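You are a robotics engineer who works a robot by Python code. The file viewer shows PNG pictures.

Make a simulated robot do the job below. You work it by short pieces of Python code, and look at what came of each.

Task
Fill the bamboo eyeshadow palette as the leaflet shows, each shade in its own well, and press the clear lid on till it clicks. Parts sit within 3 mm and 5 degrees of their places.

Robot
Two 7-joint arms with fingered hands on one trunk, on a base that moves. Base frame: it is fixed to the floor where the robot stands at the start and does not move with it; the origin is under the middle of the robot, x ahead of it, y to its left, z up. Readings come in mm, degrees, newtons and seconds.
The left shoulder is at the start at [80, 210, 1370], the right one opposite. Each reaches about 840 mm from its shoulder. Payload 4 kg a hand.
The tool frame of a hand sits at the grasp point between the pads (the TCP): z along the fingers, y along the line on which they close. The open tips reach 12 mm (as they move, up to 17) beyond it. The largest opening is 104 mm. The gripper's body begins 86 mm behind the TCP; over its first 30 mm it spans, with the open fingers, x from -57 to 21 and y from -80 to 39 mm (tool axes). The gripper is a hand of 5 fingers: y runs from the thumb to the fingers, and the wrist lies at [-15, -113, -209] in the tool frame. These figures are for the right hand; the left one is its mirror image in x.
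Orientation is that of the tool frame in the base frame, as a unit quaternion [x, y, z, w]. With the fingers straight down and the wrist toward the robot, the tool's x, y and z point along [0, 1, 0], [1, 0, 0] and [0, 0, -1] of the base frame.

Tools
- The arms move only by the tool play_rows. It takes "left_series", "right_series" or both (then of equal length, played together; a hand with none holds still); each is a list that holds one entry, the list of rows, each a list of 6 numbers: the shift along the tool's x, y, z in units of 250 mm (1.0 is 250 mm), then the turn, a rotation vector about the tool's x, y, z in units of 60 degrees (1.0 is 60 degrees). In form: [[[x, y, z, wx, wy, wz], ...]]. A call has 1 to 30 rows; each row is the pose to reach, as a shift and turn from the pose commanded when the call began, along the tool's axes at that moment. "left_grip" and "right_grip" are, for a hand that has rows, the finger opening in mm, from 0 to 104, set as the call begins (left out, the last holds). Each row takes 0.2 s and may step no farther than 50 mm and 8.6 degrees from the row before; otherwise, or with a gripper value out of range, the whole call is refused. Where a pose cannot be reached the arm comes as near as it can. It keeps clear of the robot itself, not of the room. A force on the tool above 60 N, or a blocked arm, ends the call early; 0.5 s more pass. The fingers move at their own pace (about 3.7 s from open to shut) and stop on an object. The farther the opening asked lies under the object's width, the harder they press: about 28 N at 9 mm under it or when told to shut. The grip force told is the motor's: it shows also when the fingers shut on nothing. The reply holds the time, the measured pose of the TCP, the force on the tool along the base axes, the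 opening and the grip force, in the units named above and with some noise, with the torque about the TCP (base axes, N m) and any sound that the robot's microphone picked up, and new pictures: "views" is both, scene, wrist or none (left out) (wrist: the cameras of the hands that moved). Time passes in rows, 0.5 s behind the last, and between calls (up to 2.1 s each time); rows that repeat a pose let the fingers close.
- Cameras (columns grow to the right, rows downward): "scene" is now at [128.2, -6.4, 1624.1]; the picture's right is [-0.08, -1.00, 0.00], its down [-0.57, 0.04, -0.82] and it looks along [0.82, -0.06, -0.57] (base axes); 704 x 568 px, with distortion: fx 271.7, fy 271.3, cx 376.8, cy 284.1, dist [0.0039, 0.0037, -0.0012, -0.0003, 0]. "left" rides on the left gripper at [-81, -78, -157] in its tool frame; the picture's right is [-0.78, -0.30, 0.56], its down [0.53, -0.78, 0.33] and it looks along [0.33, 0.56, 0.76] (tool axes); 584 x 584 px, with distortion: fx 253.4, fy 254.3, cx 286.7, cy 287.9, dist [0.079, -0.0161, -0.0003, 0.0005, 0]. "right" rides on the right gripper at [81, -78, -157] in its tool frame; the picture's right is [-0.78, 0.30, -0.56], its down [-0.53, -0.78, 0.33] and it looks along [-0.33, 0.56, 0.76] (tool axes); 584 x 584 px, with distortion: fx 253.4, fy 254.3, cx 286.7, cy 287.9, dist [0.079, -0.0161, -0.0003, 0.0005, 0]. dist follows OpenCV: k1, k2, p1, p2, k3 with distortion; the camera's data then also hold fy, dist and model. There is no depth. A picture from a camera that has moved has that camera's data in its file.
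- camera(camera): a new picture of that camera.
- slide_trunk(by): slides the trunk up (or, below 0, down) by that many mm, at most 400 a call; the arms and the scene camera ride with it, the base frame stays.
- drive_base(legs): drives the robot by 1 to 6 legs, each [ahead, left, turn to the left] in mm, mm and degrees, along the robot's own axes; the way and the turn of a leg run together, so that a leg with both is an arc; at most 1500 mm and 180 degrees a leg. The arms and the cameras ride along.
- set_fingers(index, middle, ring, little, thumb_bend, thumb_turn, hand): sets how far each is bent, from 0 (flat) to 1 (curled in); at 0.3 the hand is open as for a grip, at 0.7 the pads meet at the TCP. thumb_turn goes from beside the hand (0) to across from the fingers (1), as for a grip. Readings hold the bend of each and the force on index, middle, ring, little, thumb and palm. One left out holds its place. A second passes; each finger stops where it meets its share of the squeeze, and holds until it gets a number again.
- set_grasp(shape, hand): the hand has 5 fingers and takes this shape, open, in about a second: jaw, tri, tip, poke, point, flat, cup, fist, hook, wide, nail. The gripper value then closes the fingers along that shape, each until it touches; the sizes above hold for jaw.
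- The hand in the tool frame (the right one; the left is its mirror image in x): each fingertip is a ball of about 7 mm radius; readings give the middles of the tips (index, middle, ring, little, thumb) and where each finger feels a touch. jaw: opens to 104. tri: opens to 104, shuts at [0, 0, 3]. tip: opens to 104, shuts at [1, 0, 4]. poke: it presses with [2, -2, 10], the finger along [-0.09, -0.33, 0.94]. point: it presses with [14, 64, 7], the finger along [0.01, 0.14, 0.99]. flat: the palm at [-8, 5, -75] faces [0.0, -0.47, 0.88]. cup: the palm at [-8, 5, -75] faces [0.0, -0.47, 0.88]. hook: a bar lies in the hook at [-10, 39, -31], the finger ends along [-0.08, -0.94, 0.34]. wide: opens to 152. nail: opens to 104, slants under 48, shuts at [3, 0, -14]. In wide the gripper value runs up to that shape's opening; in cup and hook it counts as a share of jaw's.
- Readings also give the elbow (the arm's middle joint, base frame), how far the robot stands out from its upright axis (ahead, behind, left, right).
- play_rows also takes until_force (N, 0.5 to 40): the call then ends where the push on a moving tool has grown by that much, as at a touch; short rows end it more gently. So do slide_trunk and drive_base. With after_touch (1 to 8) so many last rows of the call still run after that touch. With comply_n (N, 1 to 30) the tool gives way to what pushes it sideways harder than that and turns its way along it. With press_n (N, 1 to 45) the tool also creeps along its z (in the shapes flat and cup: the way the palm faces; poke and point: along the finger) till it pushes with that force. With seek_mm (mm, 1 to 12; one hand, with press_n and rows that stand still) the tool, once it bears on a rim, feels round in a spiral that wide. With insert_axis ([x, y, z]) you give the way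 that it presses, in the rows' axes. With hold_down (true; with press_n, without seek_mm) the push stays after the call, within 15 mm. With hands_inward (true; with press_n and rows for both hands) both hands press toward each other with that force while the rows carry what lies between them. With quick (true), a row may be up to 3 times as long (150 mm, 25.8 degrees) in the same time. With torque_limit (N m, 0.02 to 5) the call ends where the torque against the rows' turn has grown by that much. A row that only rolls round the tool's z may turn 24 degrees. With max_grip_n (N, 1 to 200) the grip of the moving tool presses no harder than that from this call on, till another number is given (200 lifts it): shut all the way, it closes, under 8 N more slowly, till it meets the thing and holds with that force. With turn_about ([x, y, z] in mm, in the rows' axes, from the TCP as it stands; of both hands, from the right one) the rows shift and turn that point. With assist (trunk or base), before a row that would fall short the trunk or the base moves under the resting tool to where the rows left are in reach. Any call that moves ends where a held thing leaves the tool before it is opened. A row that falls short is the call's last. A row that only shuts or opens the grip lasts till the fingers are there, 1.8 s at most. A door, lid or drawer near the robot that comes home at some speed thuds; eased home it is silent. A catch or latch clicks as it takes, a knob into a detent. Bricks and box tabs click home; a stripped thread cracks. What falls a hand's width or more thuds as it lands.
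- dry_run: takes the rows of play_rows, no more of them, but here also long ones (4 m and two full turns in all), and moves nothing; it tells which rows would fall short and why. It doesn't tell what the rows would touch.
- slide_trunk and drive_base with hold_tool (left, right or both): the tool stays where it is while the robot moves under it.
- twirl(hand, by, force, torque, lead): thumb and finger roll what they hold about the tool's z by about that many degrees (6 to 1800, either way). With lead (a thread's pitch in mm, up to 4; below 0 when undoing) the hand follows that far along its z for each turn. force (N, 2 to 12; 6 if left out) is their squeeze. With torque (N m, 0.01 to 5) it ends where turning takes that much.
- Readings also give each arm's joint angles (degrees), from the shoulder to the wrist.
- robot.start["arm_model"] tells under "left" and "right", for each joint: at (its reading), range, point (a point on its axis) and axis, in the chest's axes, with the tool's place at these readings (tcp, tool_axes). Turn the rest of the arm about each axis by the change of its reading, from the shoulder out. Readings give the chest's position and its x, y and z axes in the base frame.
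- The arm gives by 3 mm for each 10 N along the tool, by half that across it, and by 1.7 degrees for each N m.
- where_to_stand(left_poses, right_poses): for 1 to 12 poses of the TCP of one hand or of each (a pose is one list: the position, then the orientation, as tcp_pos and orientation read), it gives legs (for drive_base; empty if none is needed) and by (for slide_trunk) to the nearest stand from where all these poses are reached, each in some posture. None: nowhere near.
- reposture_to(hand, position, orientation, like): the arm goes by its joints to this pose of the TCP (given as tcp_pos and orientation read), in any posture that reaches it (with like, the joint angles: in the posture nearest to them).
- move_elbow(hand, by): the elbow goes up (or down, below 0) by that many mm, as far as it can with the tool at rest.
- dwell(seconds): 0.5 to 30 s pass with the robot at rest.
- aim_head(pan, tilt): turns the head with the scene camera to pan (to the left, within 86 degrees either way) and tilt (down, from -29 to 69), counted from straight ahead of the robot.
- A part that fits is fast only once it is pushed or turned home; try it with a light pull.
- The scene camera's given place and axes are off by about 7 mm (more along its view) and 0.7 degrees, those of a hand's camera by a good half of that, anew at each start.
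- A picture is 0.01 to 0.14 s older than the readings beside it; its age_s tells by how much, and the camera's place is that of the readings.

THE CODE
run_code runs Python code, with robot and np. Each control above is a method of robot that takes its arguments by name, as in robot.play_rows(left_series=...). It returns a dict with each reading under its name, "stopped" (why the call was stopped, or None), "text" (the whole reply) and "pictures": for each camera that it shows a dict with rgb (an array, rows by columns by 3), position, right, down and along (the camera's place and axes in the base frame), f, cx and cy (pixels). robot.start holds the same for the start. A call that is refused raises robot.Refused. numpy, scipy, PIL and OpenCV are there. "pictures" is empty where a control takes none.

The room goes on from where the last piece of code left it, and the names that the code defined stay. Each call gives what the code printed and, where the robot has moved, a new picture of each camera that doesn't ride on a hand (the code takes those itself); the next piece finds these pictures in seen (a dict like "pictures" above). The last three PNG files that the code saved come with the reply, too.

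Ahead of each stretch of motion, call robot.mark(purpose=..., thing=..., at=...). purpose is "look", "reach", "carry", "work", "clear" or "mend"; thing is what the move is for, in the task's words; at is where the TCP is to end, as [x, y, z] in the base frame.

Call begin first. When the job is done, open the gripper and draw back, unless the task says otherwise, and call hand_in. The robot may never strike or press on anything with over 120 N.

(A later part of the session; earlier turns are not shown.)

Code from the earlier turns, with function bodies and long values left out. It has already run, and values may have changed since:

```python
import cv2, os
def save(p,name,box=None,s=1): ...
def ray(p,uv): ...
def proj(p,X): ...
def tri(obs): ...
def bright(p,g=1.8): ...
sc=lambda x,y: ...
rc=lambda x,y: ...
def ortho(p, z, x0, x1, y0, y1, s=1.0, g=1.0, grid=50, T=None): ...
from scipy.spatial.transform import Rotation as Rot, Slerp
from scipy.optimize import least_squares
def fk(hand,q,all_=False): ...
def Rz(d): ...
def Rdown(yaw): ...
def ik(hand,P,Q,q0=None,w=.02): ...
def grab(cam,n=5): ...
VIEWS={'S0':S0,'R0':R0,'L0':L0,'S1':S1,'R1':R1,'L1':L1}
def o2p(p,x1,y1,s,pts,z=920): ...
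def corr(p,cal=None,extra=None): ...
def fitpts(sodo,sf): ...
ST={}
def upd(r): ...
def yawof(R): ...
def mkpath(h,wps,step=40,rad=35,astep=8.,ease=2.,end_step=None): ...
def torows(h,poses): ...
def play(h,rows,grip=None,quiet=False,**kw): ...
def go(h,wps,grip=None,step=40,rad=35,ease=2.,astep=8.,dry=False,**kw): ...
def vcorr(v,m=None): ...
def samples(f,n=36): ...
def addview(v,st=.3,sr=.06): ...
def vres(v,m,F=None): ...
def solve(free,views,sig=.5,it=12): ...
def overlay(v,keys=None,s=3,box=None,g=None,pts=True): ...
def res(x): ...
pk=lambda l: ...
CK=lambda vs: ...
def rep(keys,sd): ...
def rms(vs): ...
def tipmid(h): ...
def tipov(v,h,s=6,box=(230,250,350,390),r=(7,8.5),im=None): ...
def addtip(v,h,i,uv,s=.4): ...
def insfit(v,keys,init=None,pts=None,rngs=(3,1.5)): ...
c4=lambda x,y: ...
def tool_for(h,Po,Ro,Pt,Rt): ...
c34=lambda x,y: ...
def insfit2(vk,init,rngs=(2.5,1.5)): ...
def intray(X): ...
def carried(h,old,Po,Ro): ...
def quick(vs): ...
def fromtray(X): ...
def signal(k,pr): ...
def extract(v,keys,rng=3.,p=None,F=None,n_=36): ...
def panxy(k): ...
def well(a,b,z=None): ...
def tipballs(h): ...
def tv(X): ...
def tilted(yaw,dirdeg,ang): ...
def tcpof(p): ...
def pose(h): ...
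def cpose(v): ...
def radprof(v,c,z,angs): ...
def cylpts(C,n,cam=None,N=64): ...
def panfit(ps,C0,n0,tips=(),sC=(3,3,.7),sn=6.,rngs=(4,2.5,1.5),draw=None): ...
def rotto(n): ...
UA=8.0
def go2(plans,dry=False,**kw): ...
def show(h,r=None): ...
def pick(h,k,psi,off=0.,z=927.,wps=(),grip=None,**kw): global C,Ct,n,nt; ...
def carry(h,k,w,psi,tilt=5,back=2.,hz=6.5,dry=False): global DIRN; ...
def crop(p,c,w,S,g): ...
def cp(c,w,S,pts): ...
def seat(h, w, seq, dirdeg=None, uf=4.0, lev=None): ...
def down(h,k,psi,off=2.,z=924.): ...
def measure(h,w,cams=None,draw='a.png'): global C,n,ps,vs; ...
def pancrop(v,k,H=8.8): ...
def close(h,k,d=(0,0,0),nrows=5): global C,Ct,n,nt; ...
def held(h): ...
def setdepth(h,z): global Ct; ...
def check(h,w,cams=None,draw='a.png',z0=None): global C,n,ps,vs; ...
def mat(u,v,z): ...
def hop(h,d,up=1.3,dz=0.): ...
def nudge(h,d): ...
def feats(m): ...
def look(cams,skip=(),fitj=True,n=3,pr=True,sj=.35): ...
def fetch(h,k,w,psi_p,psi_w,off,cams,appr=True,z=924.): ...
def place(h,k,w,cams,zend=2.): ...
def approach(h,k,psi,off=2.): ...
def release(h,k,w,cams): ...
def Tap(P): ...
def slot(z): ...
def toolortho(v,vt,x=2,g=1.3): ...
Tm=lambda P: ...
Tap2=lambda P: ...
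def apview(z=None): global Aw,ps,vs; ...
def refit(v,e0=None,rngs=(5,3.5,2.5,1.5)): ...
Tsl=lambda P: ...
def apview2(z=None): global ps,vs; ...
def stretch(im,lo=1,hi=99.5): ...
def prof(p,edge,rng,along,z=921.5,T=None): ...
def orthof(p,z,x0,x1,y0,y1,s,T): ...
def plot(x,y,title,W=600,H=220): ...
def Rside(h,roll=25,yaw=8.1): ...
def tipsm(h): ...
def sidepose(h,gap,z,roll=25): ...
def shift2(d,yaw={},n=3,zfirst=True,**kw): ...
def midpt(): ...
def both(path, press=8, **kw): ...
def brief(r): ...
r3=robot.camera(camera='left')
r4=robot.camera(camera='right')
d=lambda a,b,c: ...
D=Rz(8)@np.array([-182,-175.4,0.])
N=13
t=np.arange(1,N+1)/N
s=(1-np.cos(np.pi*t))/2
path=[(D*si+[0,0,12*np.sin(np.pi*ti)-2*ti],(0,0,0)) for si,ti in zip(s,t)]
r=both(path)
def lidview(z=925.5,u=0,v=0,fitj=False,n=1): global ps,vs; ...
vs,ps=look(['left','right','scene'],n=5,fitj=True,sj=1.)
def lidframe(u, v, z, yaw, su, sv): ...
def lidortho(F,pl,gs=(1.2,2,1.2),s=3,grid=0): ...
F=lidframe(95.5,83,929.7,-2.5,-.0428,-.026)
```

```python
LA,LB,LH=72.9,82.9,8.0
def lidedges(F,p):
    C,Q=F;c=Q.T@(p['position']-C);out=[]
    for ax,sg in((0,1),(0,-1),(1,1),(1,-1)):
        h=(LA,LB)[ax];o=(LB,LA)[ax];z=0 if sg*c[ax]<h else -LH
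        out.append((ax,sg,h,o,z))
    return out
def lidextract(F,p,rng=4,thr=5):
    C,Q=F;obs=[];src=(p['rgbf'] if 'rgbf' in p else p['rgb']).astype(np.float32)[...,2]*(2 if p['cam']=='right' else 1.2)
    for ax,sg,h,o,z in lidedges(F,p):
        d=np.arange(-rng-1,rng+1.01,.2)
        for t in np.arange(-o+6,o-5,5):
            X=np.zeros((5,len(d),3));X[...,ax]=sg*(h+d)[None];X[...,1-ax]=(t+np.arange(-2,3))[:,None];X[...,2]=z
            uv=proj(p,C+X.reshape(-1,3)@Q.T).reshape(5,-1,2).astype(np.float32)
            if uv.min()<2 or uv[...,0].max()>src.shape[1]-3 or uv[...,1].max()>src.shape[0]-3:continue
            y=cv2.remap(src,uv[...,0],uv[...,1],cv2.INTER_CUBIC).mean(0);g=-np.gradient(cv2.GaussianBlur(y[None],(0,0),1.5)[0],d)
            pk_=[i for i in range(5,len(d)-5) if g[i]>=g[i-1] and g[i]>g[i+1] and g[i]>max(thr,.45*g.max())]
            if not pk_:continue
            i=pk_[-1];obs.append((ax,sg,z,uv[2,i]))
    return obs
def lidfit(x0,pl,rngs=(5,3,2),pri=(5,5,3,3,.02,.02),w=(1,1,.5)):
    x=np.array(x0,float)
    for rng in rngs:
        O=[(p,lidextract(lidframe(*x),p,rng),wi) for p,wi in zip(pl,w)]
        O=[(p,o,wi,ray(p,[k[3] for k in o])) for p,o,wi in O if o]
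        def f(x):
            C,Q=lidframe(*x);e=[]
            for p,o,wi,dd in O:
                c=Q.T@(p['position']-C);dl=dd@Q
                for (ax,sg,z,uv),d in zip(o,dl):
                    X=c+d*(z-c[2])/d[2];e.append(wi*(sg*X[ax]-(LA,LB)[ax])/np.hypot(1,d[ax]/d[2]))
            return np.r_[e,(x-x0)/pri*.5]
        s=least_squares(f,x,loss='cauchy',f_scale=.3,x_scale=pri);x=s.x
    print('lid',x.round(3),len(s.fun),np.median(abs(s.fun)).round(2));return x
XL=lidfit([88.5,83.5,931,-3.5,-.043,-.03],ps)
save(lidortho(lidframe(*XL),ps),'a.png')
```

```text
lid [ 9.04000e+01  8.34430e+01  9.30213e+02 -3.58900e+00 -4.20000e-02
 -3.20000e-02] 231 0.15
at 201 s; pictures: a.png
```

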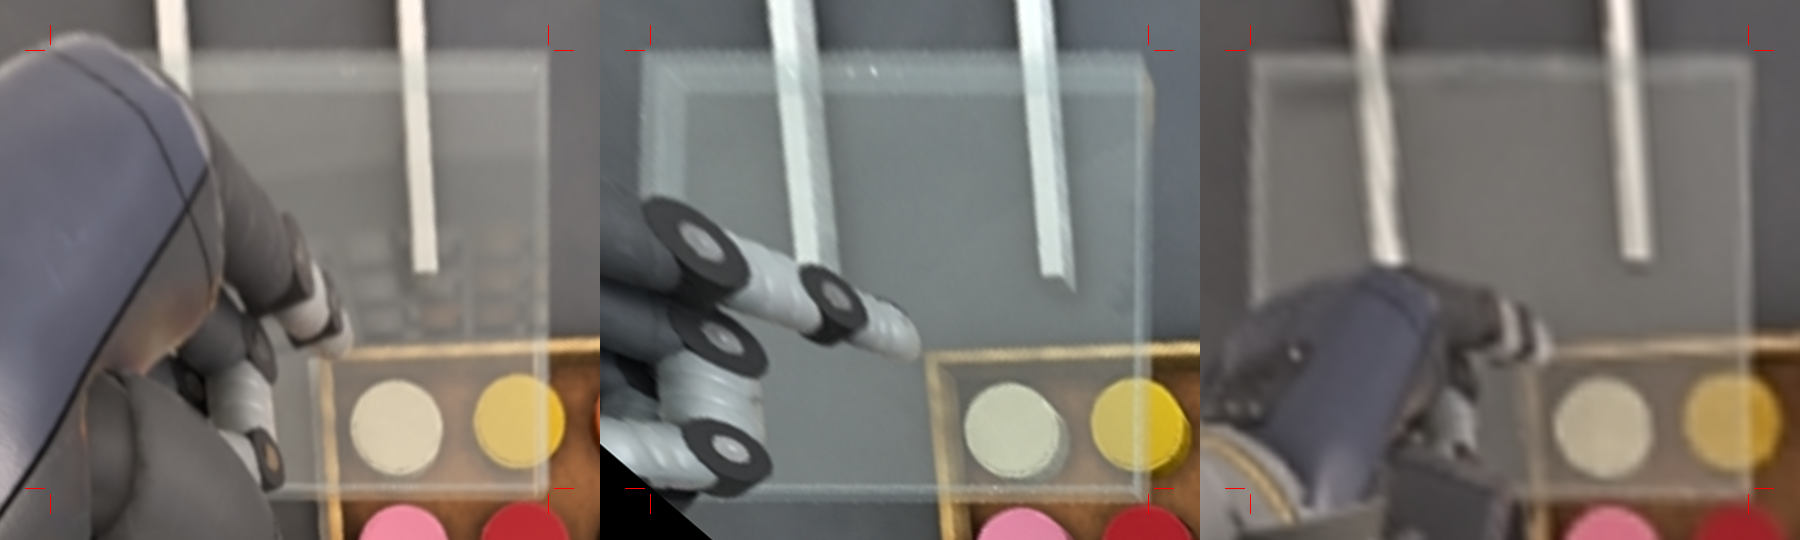

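```python
XL[2]=929.8
def sidepose(h,X,xo,gap,dz,roll=25):
    C,Q=lidframe(*X);s=-1 if h=='right' else 1
    T=np.array(ST[h+'_fingertips'])[[0,4]]
    R0=Q@Rside(h,roll,0);nin=R0.T@(Q@[0,-s,0]);T=T+np.outer([6.5,7.3],nin)
    d=T[0]-T[1];d/=np.linalg.norm(d)
    R=R0@Rot.from_rotvec(np.cross(d,[0,1,0])).as_matrix()
    return C+Q@[xo,s*(LB+gap),-4.3+dz]-R@T.mean(0),R
PL,RL=pose('left');PR,RR=pose('right')
PLg,RLg=sidepose('left',XL,6,14,11);PRg,RRg=sidepose('right',XL,13,14,10)
robot.mark(purpose='mend',thing='clear lid',at=PRg.round(1).tolist())
plans={'left':([(PL+Rz(8)@[8,12,16],RL),(PLg+[0,0,20],RLg),(PLg,RLg)],None,0,dict(step=30,rad=15)),
       'right':([((PR+PRg)/2+[0,0,10],RRg),(PRg,RRg)],None,1,dict(step=22,rad=40))}
print(go2(plans,dry=True))
r=go2(plans,max_grip_n=200)
upd(robot.set_fingers(hand='left',index=.38,thumb_bend=.38))
upd(robot.set_fingers(hand='right',index=.62,thumb_bend=.62))
show('left');show('right');print(ST['left_bend'],ST['right_bend'])
print(tipsm('left').round(1),tipsm('right').round(1))
vs,ps=look(['left','right','scene'],n=3,fitj=False)
save(np.hstack([bright(VIEWS[vs[0]],1.2),bright(VIEWS[vs[1]],2)]),'a.png',s=1.6)
save(lidortho(lidframe(*XL),ps),'b.png')
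```

```text
({'left': 8, 'right': 8}, 'every row is in reach\nleft fingertips at the last pose, as now bent (base frame): [[861.0, 374.0, 931.0], [800.0, 401.0, 973.0], [795.0, 419.0, 973.0], [792.0, 432.0, 973.0], [747.0, 366.0, 934.0]]\nright fingertips at the last pose, as now bent (base frame): [[853.0, 166.0, 936.0], [828.0, 137.0, 981.0], [826.0, 117.0, 982.0], [826.0, 104.0, 983.0], [802.0, 162.0, 938.0]]')
left t 203.4 P [805.8 374.  935.5] yaw 4.4 z [ 0.018 -0.454 -0.891] F [0.6, -0.1, -0.6] w 95.1 gf 0.1 [0.0, 0.0, 0.0, 0.0, 0.0, 0.0] tips [0.2, 55.4, 3.4] [0.0, -57.9, 1.2] stop 
right t 203.4 P [829.7 161.5 941.7] yaw 5.0 z [-0.066  0.386 -0.92 ] F [-0.4, -0.2, -0.4] w 34.3 gf 0.1 [0.0, 0.0, 0.0, 0.1, 0.0, 0.0] tips [0.1, 24.4, 3.3] [-0.3, -26.1, 2.8] stop 
left t 205.4 P [806.  373.8 935.5] yaw 4.4 z [ 0.018 -0.453 -0.891] F [0.4, 0.0, -0.4] w 84.0 gf 0.3 [0.0, 0.1, 0.0, 0.0, 0.0, 0.0] tips [-5.8, 49.9, 3.9] [-0.6, -50.4, 4.2] stop 
right t 205.4 P [829.7 161.5 941.6] yaw 5.0 z [-0.065  0.386 -0.92 ] F [0.0, 0.4, 0.5] w 21.0 gf 0.0 [0.1, 0.0, 0.0, 0.0, 0.0, 0.0] tips [6.2, 16.5, 4.0] [1.6, -18.6, 3.5] stop 
[0.38, 0.93, 0.95, 0.96, 0.38, 0.98] [0.62, 0.93, 0.95, 0.96, 0.62, 1.0]
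[[156.5 180.5 933.7]
 [ 56.6 191.4 933. ]] [[117.6 -16.5 939.7]
 [ 82.3 -19.  939.6]]
{'L108x': [0.1, -0.71, 0.46, -0.09, -0.02, -0.02], 'R108x': [-1.15, -0.16, -0.27, -0.01, 0.12, -0.03], 'S108x': [0.27, -0.03, -0.78, -0.08, 0.07, 0.09]} {}
at 205 s; pictures: scene, a.png, b.png
```

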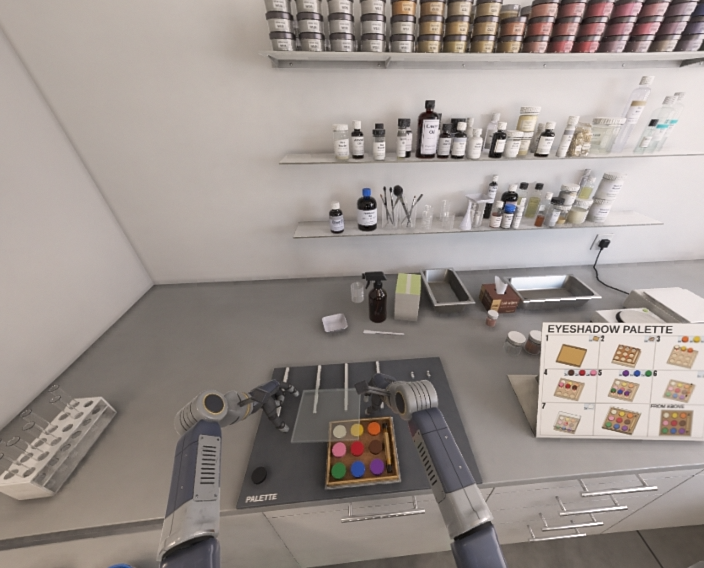

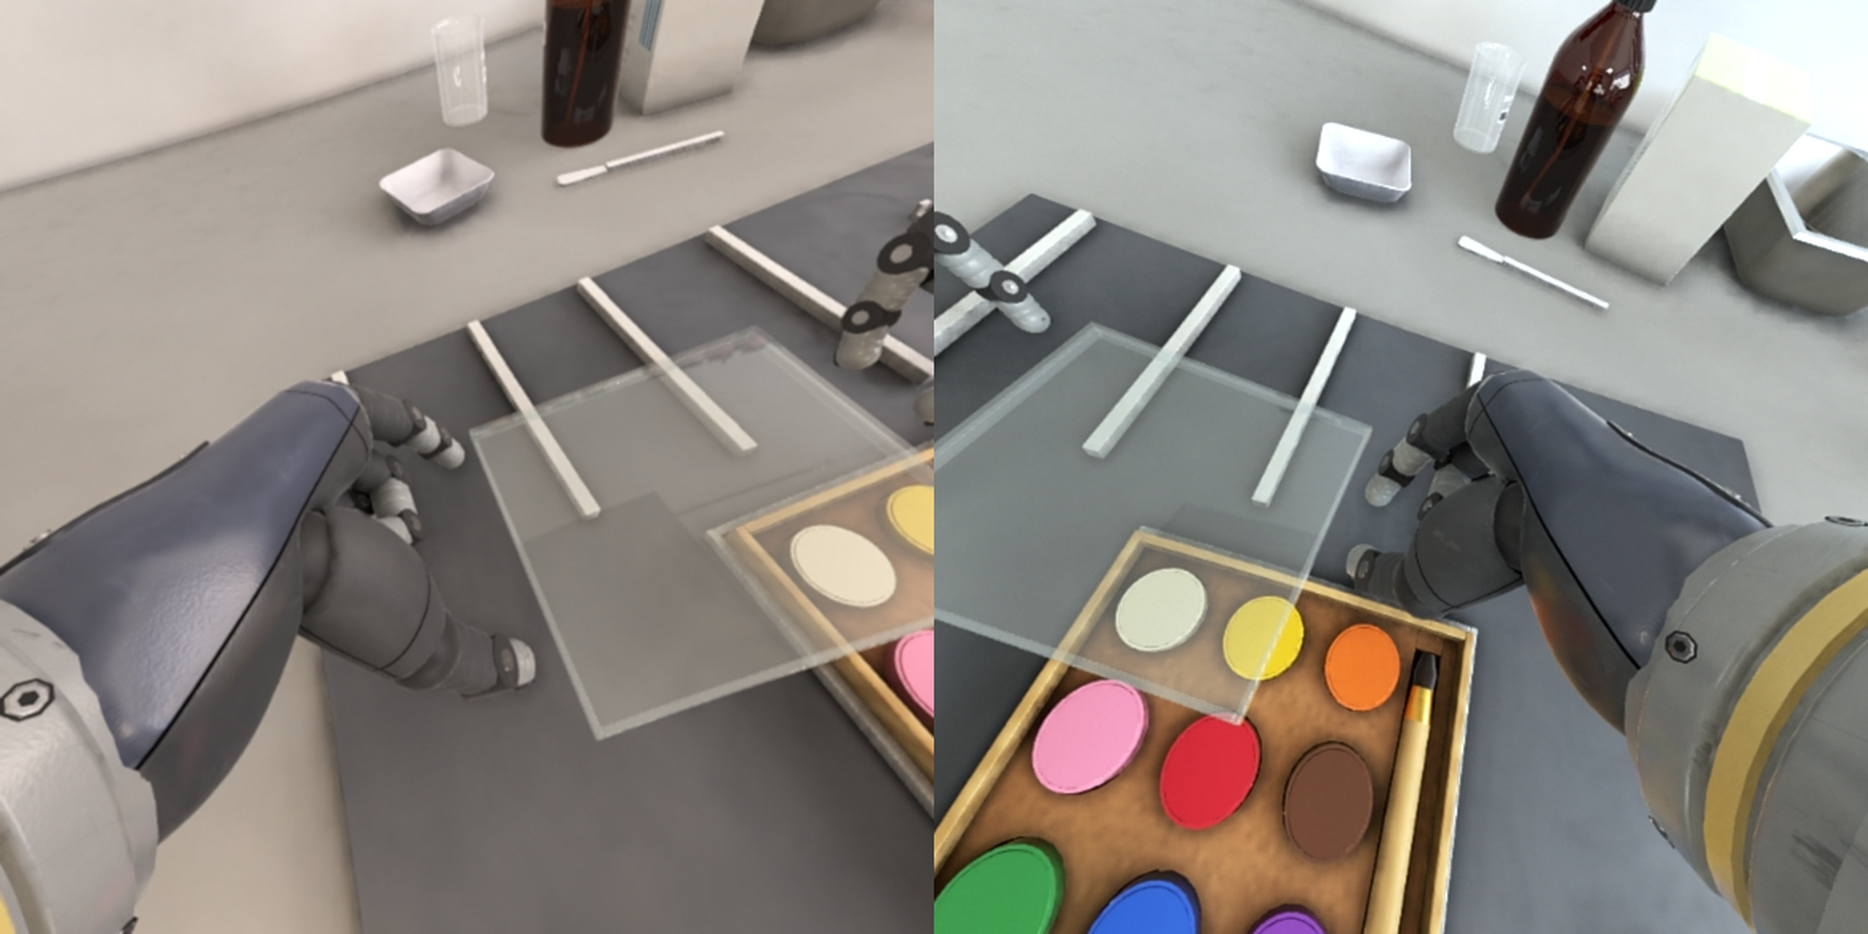

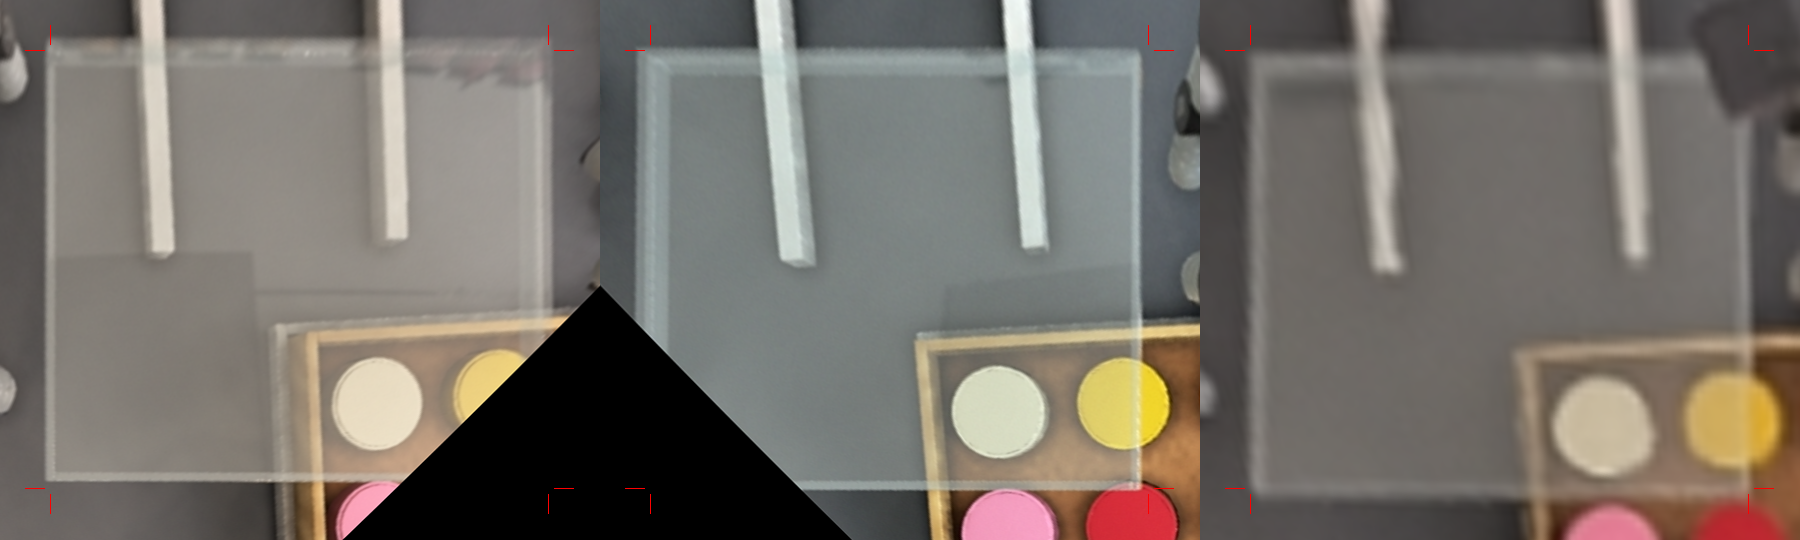

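```python
np.set_printoptions(suppress=True)
def rel(X0,vs,ps,sl=.004):
    out={}
    for h,v,p in zip(('left','right'),vs,ps):
        X=lidfit(X0,[p],pri=(5,5,3,2,sl,sl),rngs=(6,3,2));C,Q=lidframe(*X);P,R=cpose(v)
        T=np.array(ST[h+'_fingertips'])[[0,4]];print(h,'tips in lid frame',((P+T@R.T-C)@Q).round(1).tolist())
        out[h]=(X,P,R)
    return out
o=rel(XL,vs,ps)
plans={}
for h,xo in(('left',5),('right',13)):
    X,Pc,Rc=o[h];Pg,Rg=sidepose(h,X,xo,3,0);P,R=pose(h)
    Pt=P+Pg-Pc;Rt=Rg@Rc.T@R;print(h,tv(Pt-P).round(1),np.degrees(Rot.from_matrix(Rt@R.T).as_rotvec()).round(1))
    plans[h]=([(P+(Pt-P)*[.4,.4,.8],Rt),(Pt,Rt)],None,0,dict(step=6,astep=3,rad=4,ease=1.5))
robot.mark(purpose='mend',thing='clear lid',at=Pt.round(1).tolist())
r=go2(plans)
vs,ps=look(['left','right'],n=2,fitj=False)
o=rel(XL,vs,ps)
def closeups(X):
    C,Q=lidframe(*X);ims=[]
    for p,h,g in((ps[0],'right',1.2),(ps[1],'left',2)):
        P,R=pose(h);ims.append(crop(p,proj(p,P+R@ST[h+'_fingertips'][0])[0],50,7,g))
    save(np.hstack(ims),'c.png')
    save(np.hstack([bright(VIEWS[vs[0]],1.2),bright(VIEWS[vs[1]],2)]),'a.png',s=1.6)
closeups(XL)
save(np.hstack([lidortho(lidframe(*o[h][0]),[p],[g],s=4) for h,p,g in zip(('left','right'),ps,(1.2,2))]),'b.png')
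```

```text
lid [ 92.977  84.724 932.04   -3.634  -0.042  -0.032] 99 0.01
left tips in lid frame [[56.9, 98.6, 7.8], [-43.4, 103.1, 3.3]]
lid [ 90.265  86.969 931.367  -3.625  -0.041  -0.033] 95 0.13
right tips in lid frame [[32.1, -101.7, 5.5], [-3.0, -106.5, 4.0]]
left [-3.  -8.2 -9.5] [-0.1  2.7  2. ]
right [-2.4 11.1 -9.4] [-0.4  2.3 -6.5]
left t 207.6 P [802.6 363.1 923.2] yaw 6.1 z [-0.011 -0.458 -0.889] F [0.4, 0.2, 0.2] w 83.5 gf 0.0 [0.2, 0.1, 0.1, 0.1, 0.1, 0.0] tips [-5.8, 49.9, 3.9] [-0.6, -50.4, 4.2] stop 
right t 207.6 P [823.9 174.8 932.8] yaw -1.7 z [-0.057  0.383 -0.922] F [0.9, -0.4, 0.0] w 21.4 gf 0.2 [0.5, 0.0, 0.0, 0.0, 0.2, 0.0] tips [4.8, 18.4, 4.0] [1.3, -17.8, 3.2] stop 
{'L109x': [-0.73, -0.86, 0.32, -0.09, 0.05, -0.05], 'R109x': [-1.08, -0.15, -0.23, -0.01, 0.1, -0.02]} {}
lid [ 90.505  84.405 930.565  -3.703  -0.044  -0.038] 98 0.02
left tips in lid frame [[54.5, 90.7, -5.5], [-45.9, 91.9, -5.3]]
lid [ 90.026  87.718 932.034  -3.593  -0.042  -0.033] 98 0.01
right tips in lid frame [[30.5, -91.9, -4.9], [-5.9, -91.6, -4.2]]
at 208 s; pictures: scene, c.png, a.png, b.png
```

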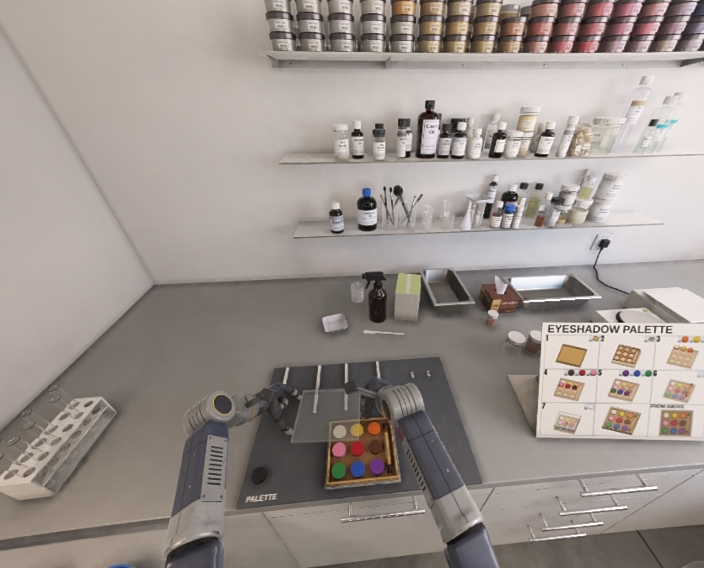

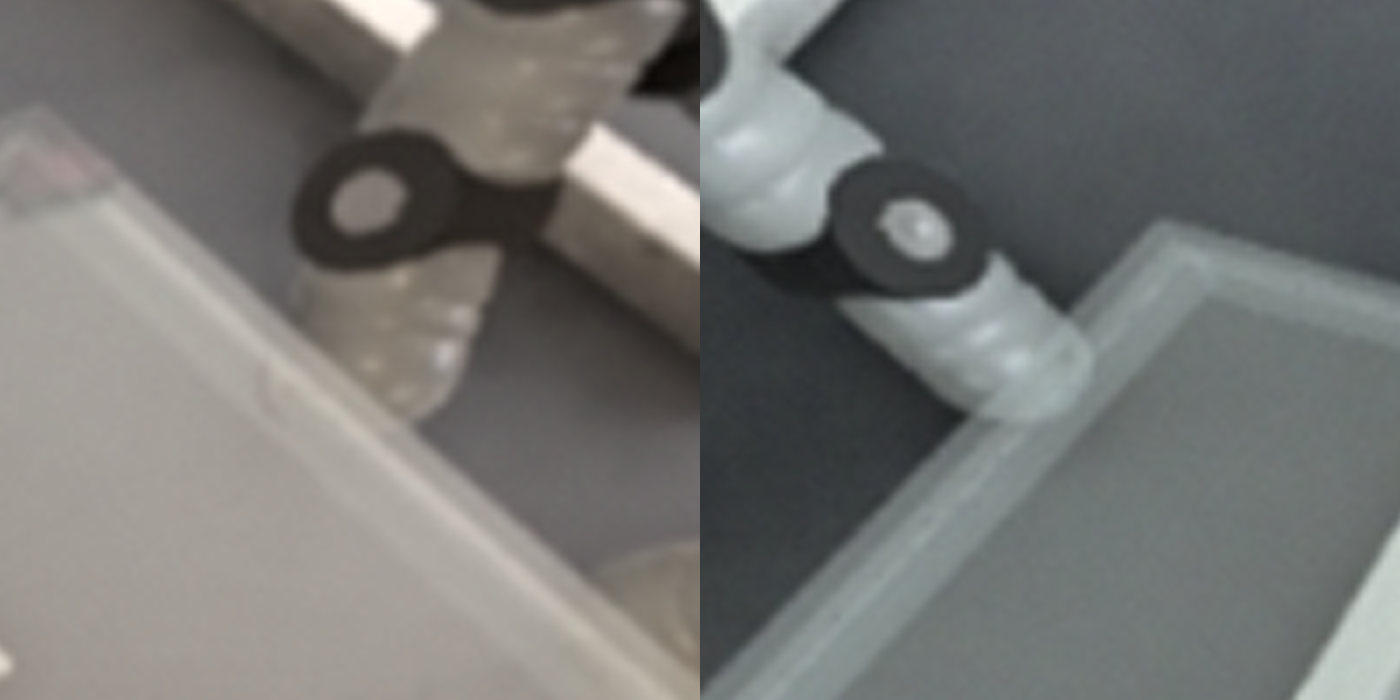

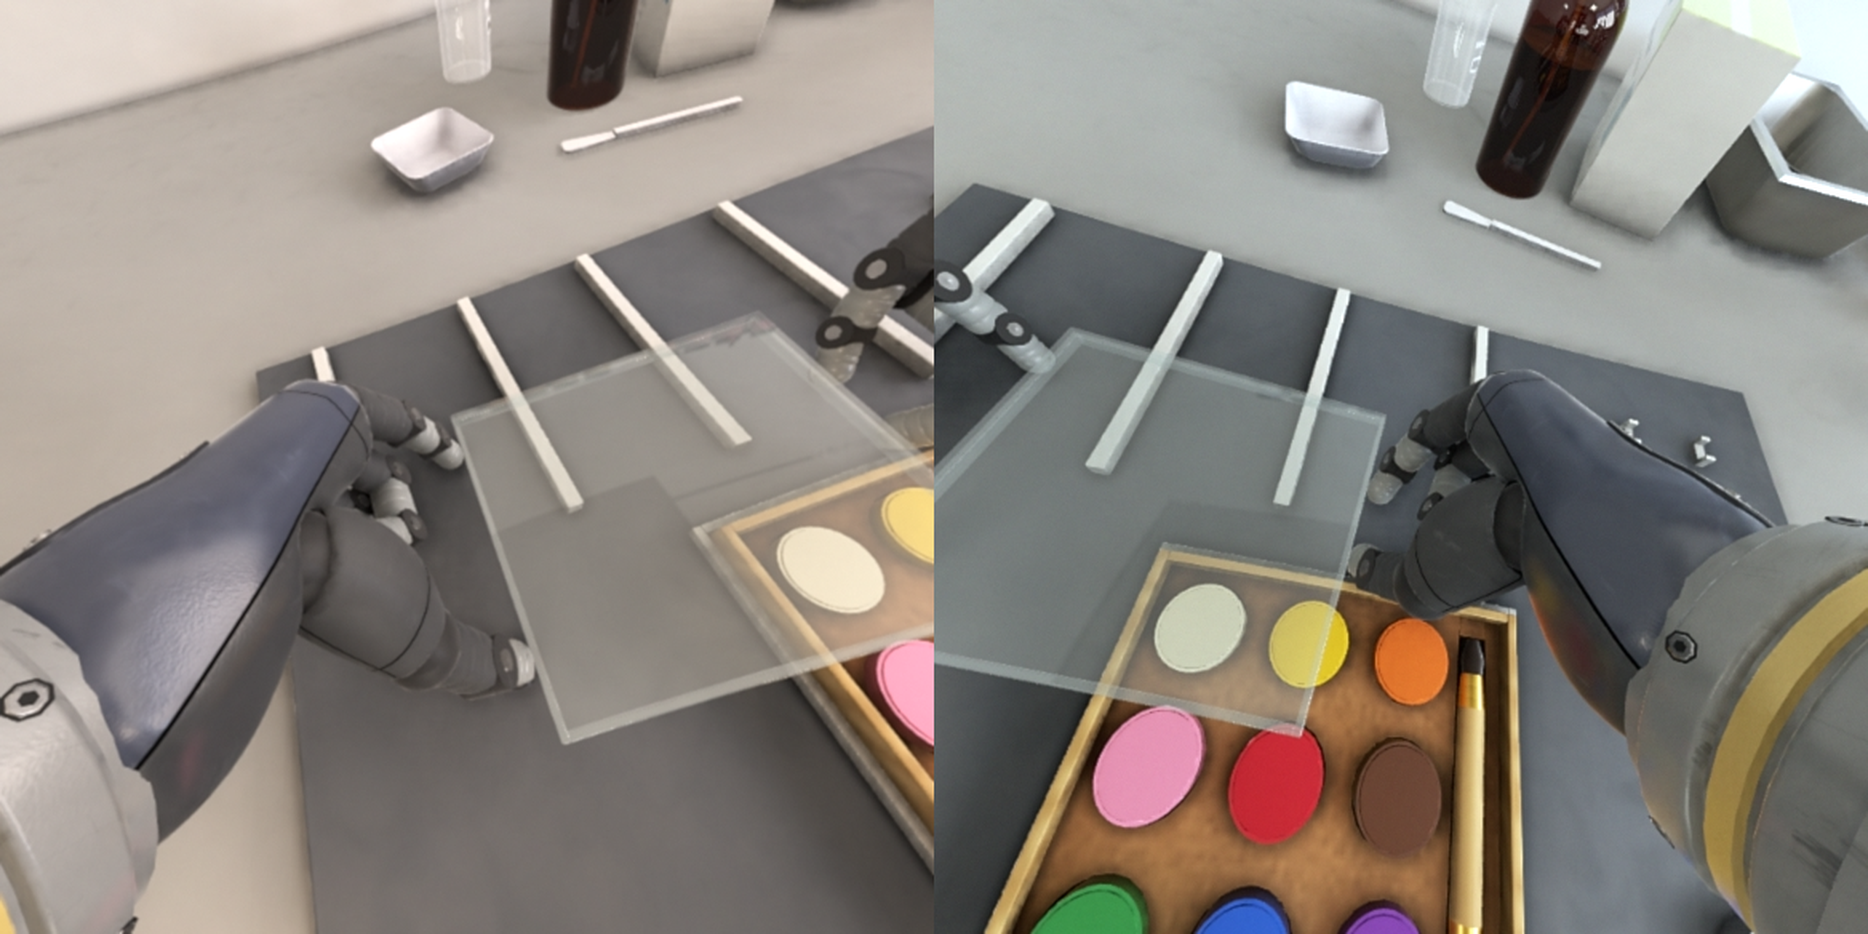

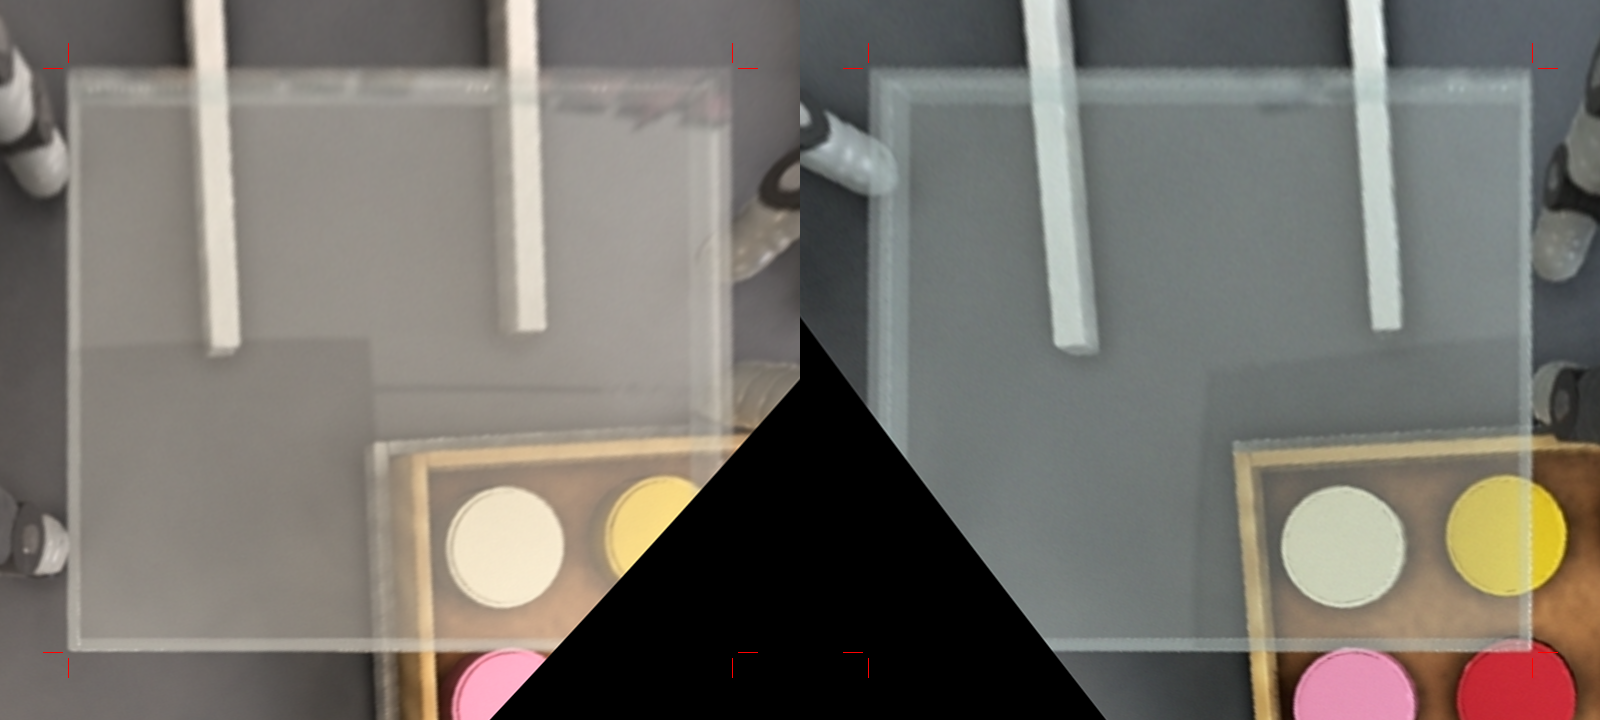

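```python
robot.mark(purpose='mend',thing='clear lid',at=(pose('right')[0]+Rz(8)@[0,2,0]).round(1).tolist())
r=both([((0,0,0),(0,0,0))]*5,press=13)
print(r['left_bend'],r['right_bend'],r['left_moment'],r['right_moment'])
vs,ps=look(['left','right'],n=1,fitj=False)
o=rel(XL,vs,ps,sl=.02)
closeups(XL)
save(np.hstack([lidortho(lidframe(*o[h][0]),[p],[g],s=4) for h,p,g in zip(('left','right'),ps,(1.2,2))]),'b.png')
```

```text
left t 209.1 P [802.9 360.8 924.1] yaw 7.3 z [-0.005 -0.45  -0.893] F [-0.7, 12.4, -0.1] w 84.0 gf 7.1 [8.3, 0.0, 0.0, 0.0, 4.2, 0.0] tips [-6.3, 50.0, 3.3] [2.2, -48.9, 1.9] stop 
right t 209.1 P [824.2 176.2 930.1] yaw -2.6 z [-0.05   0.381 -0.923] F [1.2, -11.5, 1.8] w 20.7 gf 6.0 [9.0, 0.0, 0.0, 0.0, 2.6, 0.0] tips [4.4, 16.7, 3.9] [-0.7, -19.0, 1.9] stop 
    {'left_mean force': [-1.24, 10.5, -0.22], 'left_touch': [[-9.7, 53.4, 8.1], None, None, None, [-3.9, -50.2, 4.5]], 'right_mean force': [0.99, -11.06, 1.31], 'right_touch': [[9.7, 17.6, 6.3], None, None, None, [5.2, -19.6, 4.9]]}
[0.37, 0.93, 0.95, 0.96, 0.4, 0.99] [0.63, 0.93, 0.95, 0.96, 0.61, 1.0] [0.05, 0.17, 0.22] [-0.03, -0.02, -0.12]
{'L110x': [-0.22, -0.5, 0.22, -0.06, 0.01, 0.01], 'R110x': [-0.24, -0.03, -0.06, 0.01, 0.02, -0.07]} {}
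lid [ 92.059  85.936 931.142  -3.898  -0.043  -0.033] 100 0.03
left tips in lid frame [[53.8, 88.3, -5.1], [-45.4, 90.8, -4.7]]
lid [ 91.755  88.513 930.923  -3.66   -0.041  -0.029] 95 0.01
right tips in lid frame [[28.8, -91.8, -5.8], [-7.3, -92.9, -4.7]]
at 209 s; pictures: scene, c.png, a.png, b.png
```

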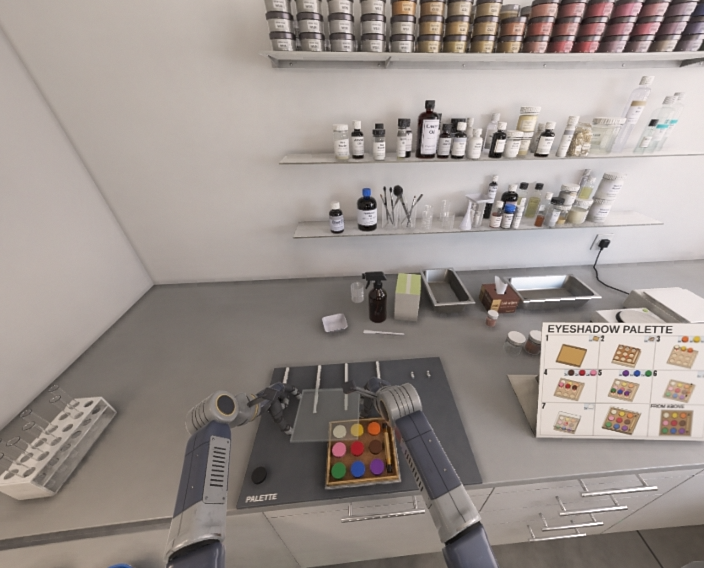

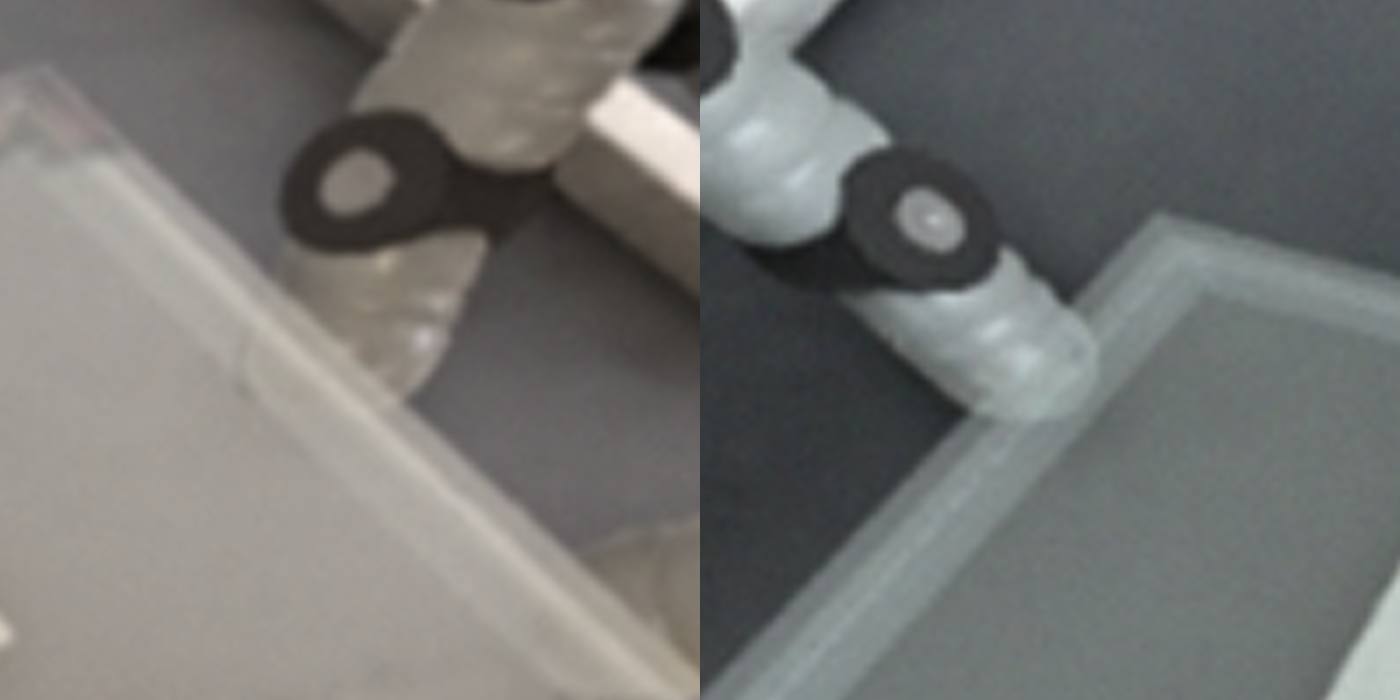

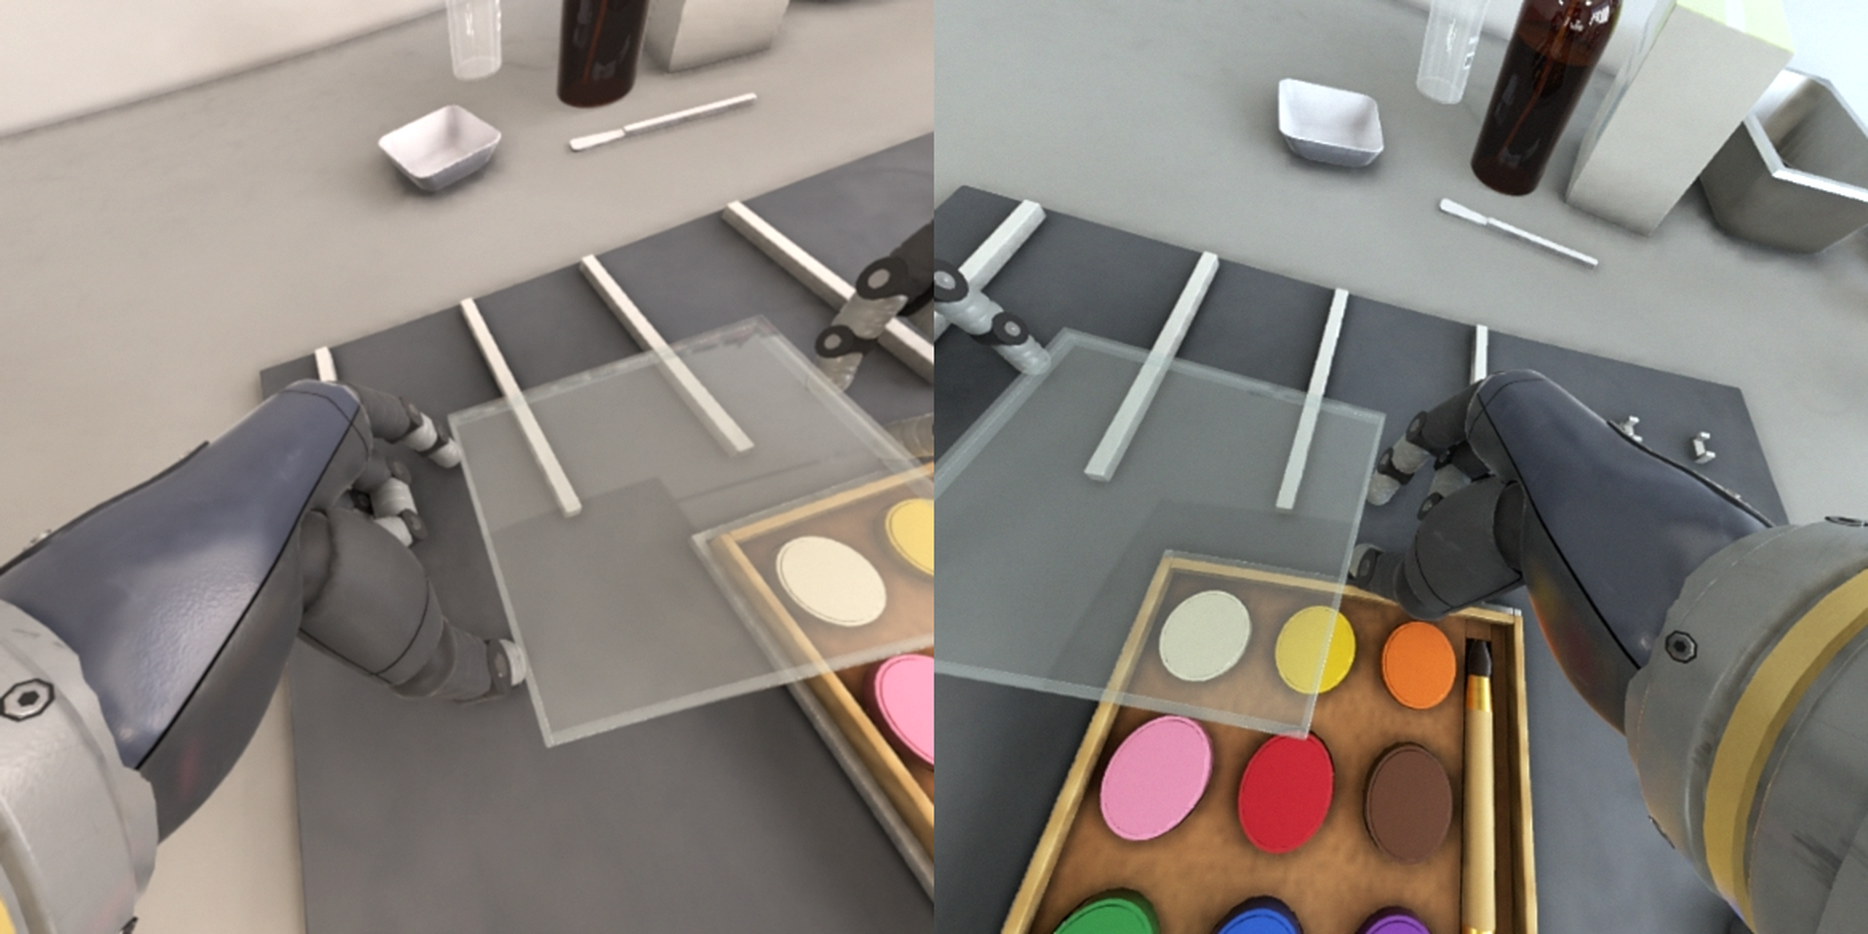

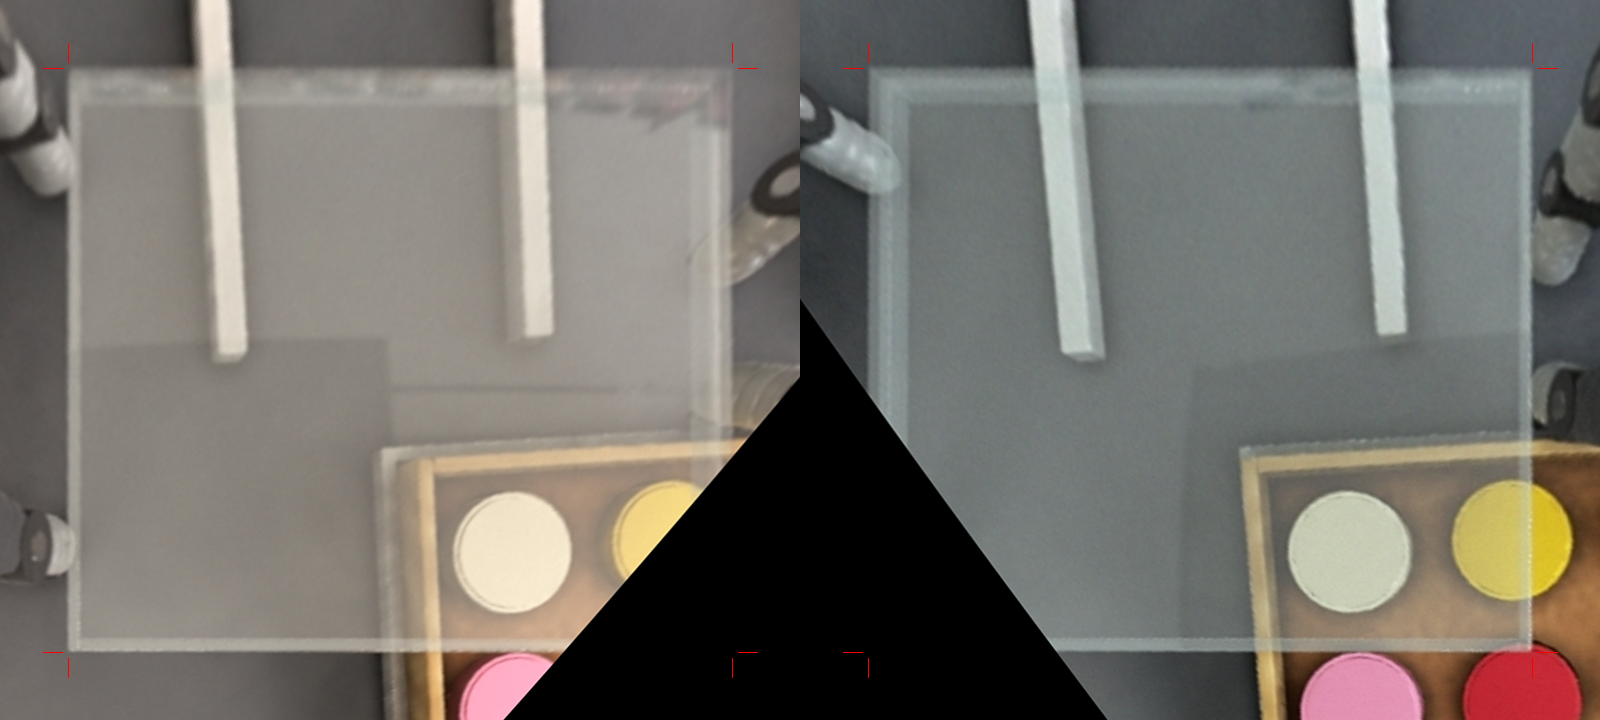

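```python
W=Rz(8)@np.array([1.8,-2.4,3.85])
path=[((0,0,z),W*f) for z,f in [(1.5,0),(4,.1),(7,.3),(9.5,.55),(11.5,.8),(13,.95),(13.5,1)]]
a={}
for h in('left','right'):
    P,R=pose(h);a[h+'_series']=[[[float(x) for x in np.r_[R.T@np.array(d,float)/250,R.T@np.array(w,float)/60]] for d,w in path]]
dr=robot.dry_run(**a,turn_about=midpt());print(dr['text'])
Mid=(pose('left')[0]+pose('right')[0])/2;dR=Rot.from_rotvec(np.radians(W)).as_matrix();err=0
for h in('left','right'):
    P,R=pose(h);T=P+np.array(ST[h+'_fingertips'])@R.T;E=Mid+[0,0,13.5]+(T-Mid)@dR.T
    k=[k for k in dr if k.startswith(h+' fingertips')][0];e=tv(np.array(dr[k])-E)[[0,4]];print(h,e.round(1));err=max(err,abs(e[:,[0,2]]).max())
if err<4:
    robot.mark(purpose='carry',thing='clear lid',at=(pose('right')[0]+[6,0,11]).round(1).tolist())
    r=both(path,press=13)
    vs,ps=look(['left','right'],n=1,fitj=False)
    XL=np.array([92,86,944,0,0,0.]);o=rel(XL,vs,ps,sl=.02)
    closeups(XL)
    save(np.hstack([lidortho(lidframe(*o[h][0]),[p],[g],s=4) for h,p,g in zip(('left','right'),ps,(1.2,2))]),'b.png')
```

```text
every row is in reach
left fingertips at the last pose, as now bent (base frame): [[849.0, 355.0, 940.0], [791.0, 380.0, 980.0], [784.0, 397.0, 982.0], [780.0, 410.0, 982.0], [750.0, 345.0, 940.0]]
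right fingertips at the last pose, as now bent (base frame): [[846.0, 190.0, 939.0], [828.0, 157.0, 981.0], [826.0, 137.0, 982.0], [825.0, 124.0, 982.0], [811.0, 183.0, 940.0]]
left [[ 0.7 -7.9  1.2]
 [ 0.5 -6.8  0.8]]
right [[0.1 7.  0.6]
 [0.6 6.2 0.6]]
left t 210.9 P [797.9 360.5 940.3] yaw 11.2 z [ 0.06  -0.414 -0.908] F [-1.3, 13.7, -1.3] w 84.0 gf 6.7 [8.5, 0.0, 0.0, 0.0, 4.2, 0.1] tips [-6.4, 49.7, 3.6] [2.4, -47.7, 1.4] stop 
right t 210.9 P [830.  178.  941.6] yaw 1.5 z [-0.046  0.409 -0.911] F [1.6, -13.8, -0.4] w 21.5 gf 6.2 [11.1, 0.1, 0.0, 0.0, 2.8, 0.0] tips [5.1, 17.8, 3.6] [-1.0, -17.8, 3.3] stop 
    {'left_touch': [[-10.1, 53.4, 8.3], None, None, None, [-3.1, -51.5, 6.1]], 'right_touch': [[8.9, 19.5, 6.8], None, None, None, [4.4, -19.3, 6.0]]}
{'L111x': [-0.33, -0.05, -0.07, -0.0, 0.03, -0.0], 'R111x': [-0.69, -0.1, -0.15, 0.01, 0.07, -0.08]} {}
lid [ 92.471  85.636 942.896  -0.816   0.008   0.012] 100 0.01
left tips in lid frame [[52.8, 89.3, -6.0], [-45.0, 91.4, -4.5]]
lid [ 91.853  87.114 944.977  -0.76    0.008   0.008] 97 0.02
right tips in lid frame [[30.1, -89.2, -5.1], [-5.9, -91.3, -5.5]]
at 211 s; pictures: scene, c.png, a.png, b.png
```

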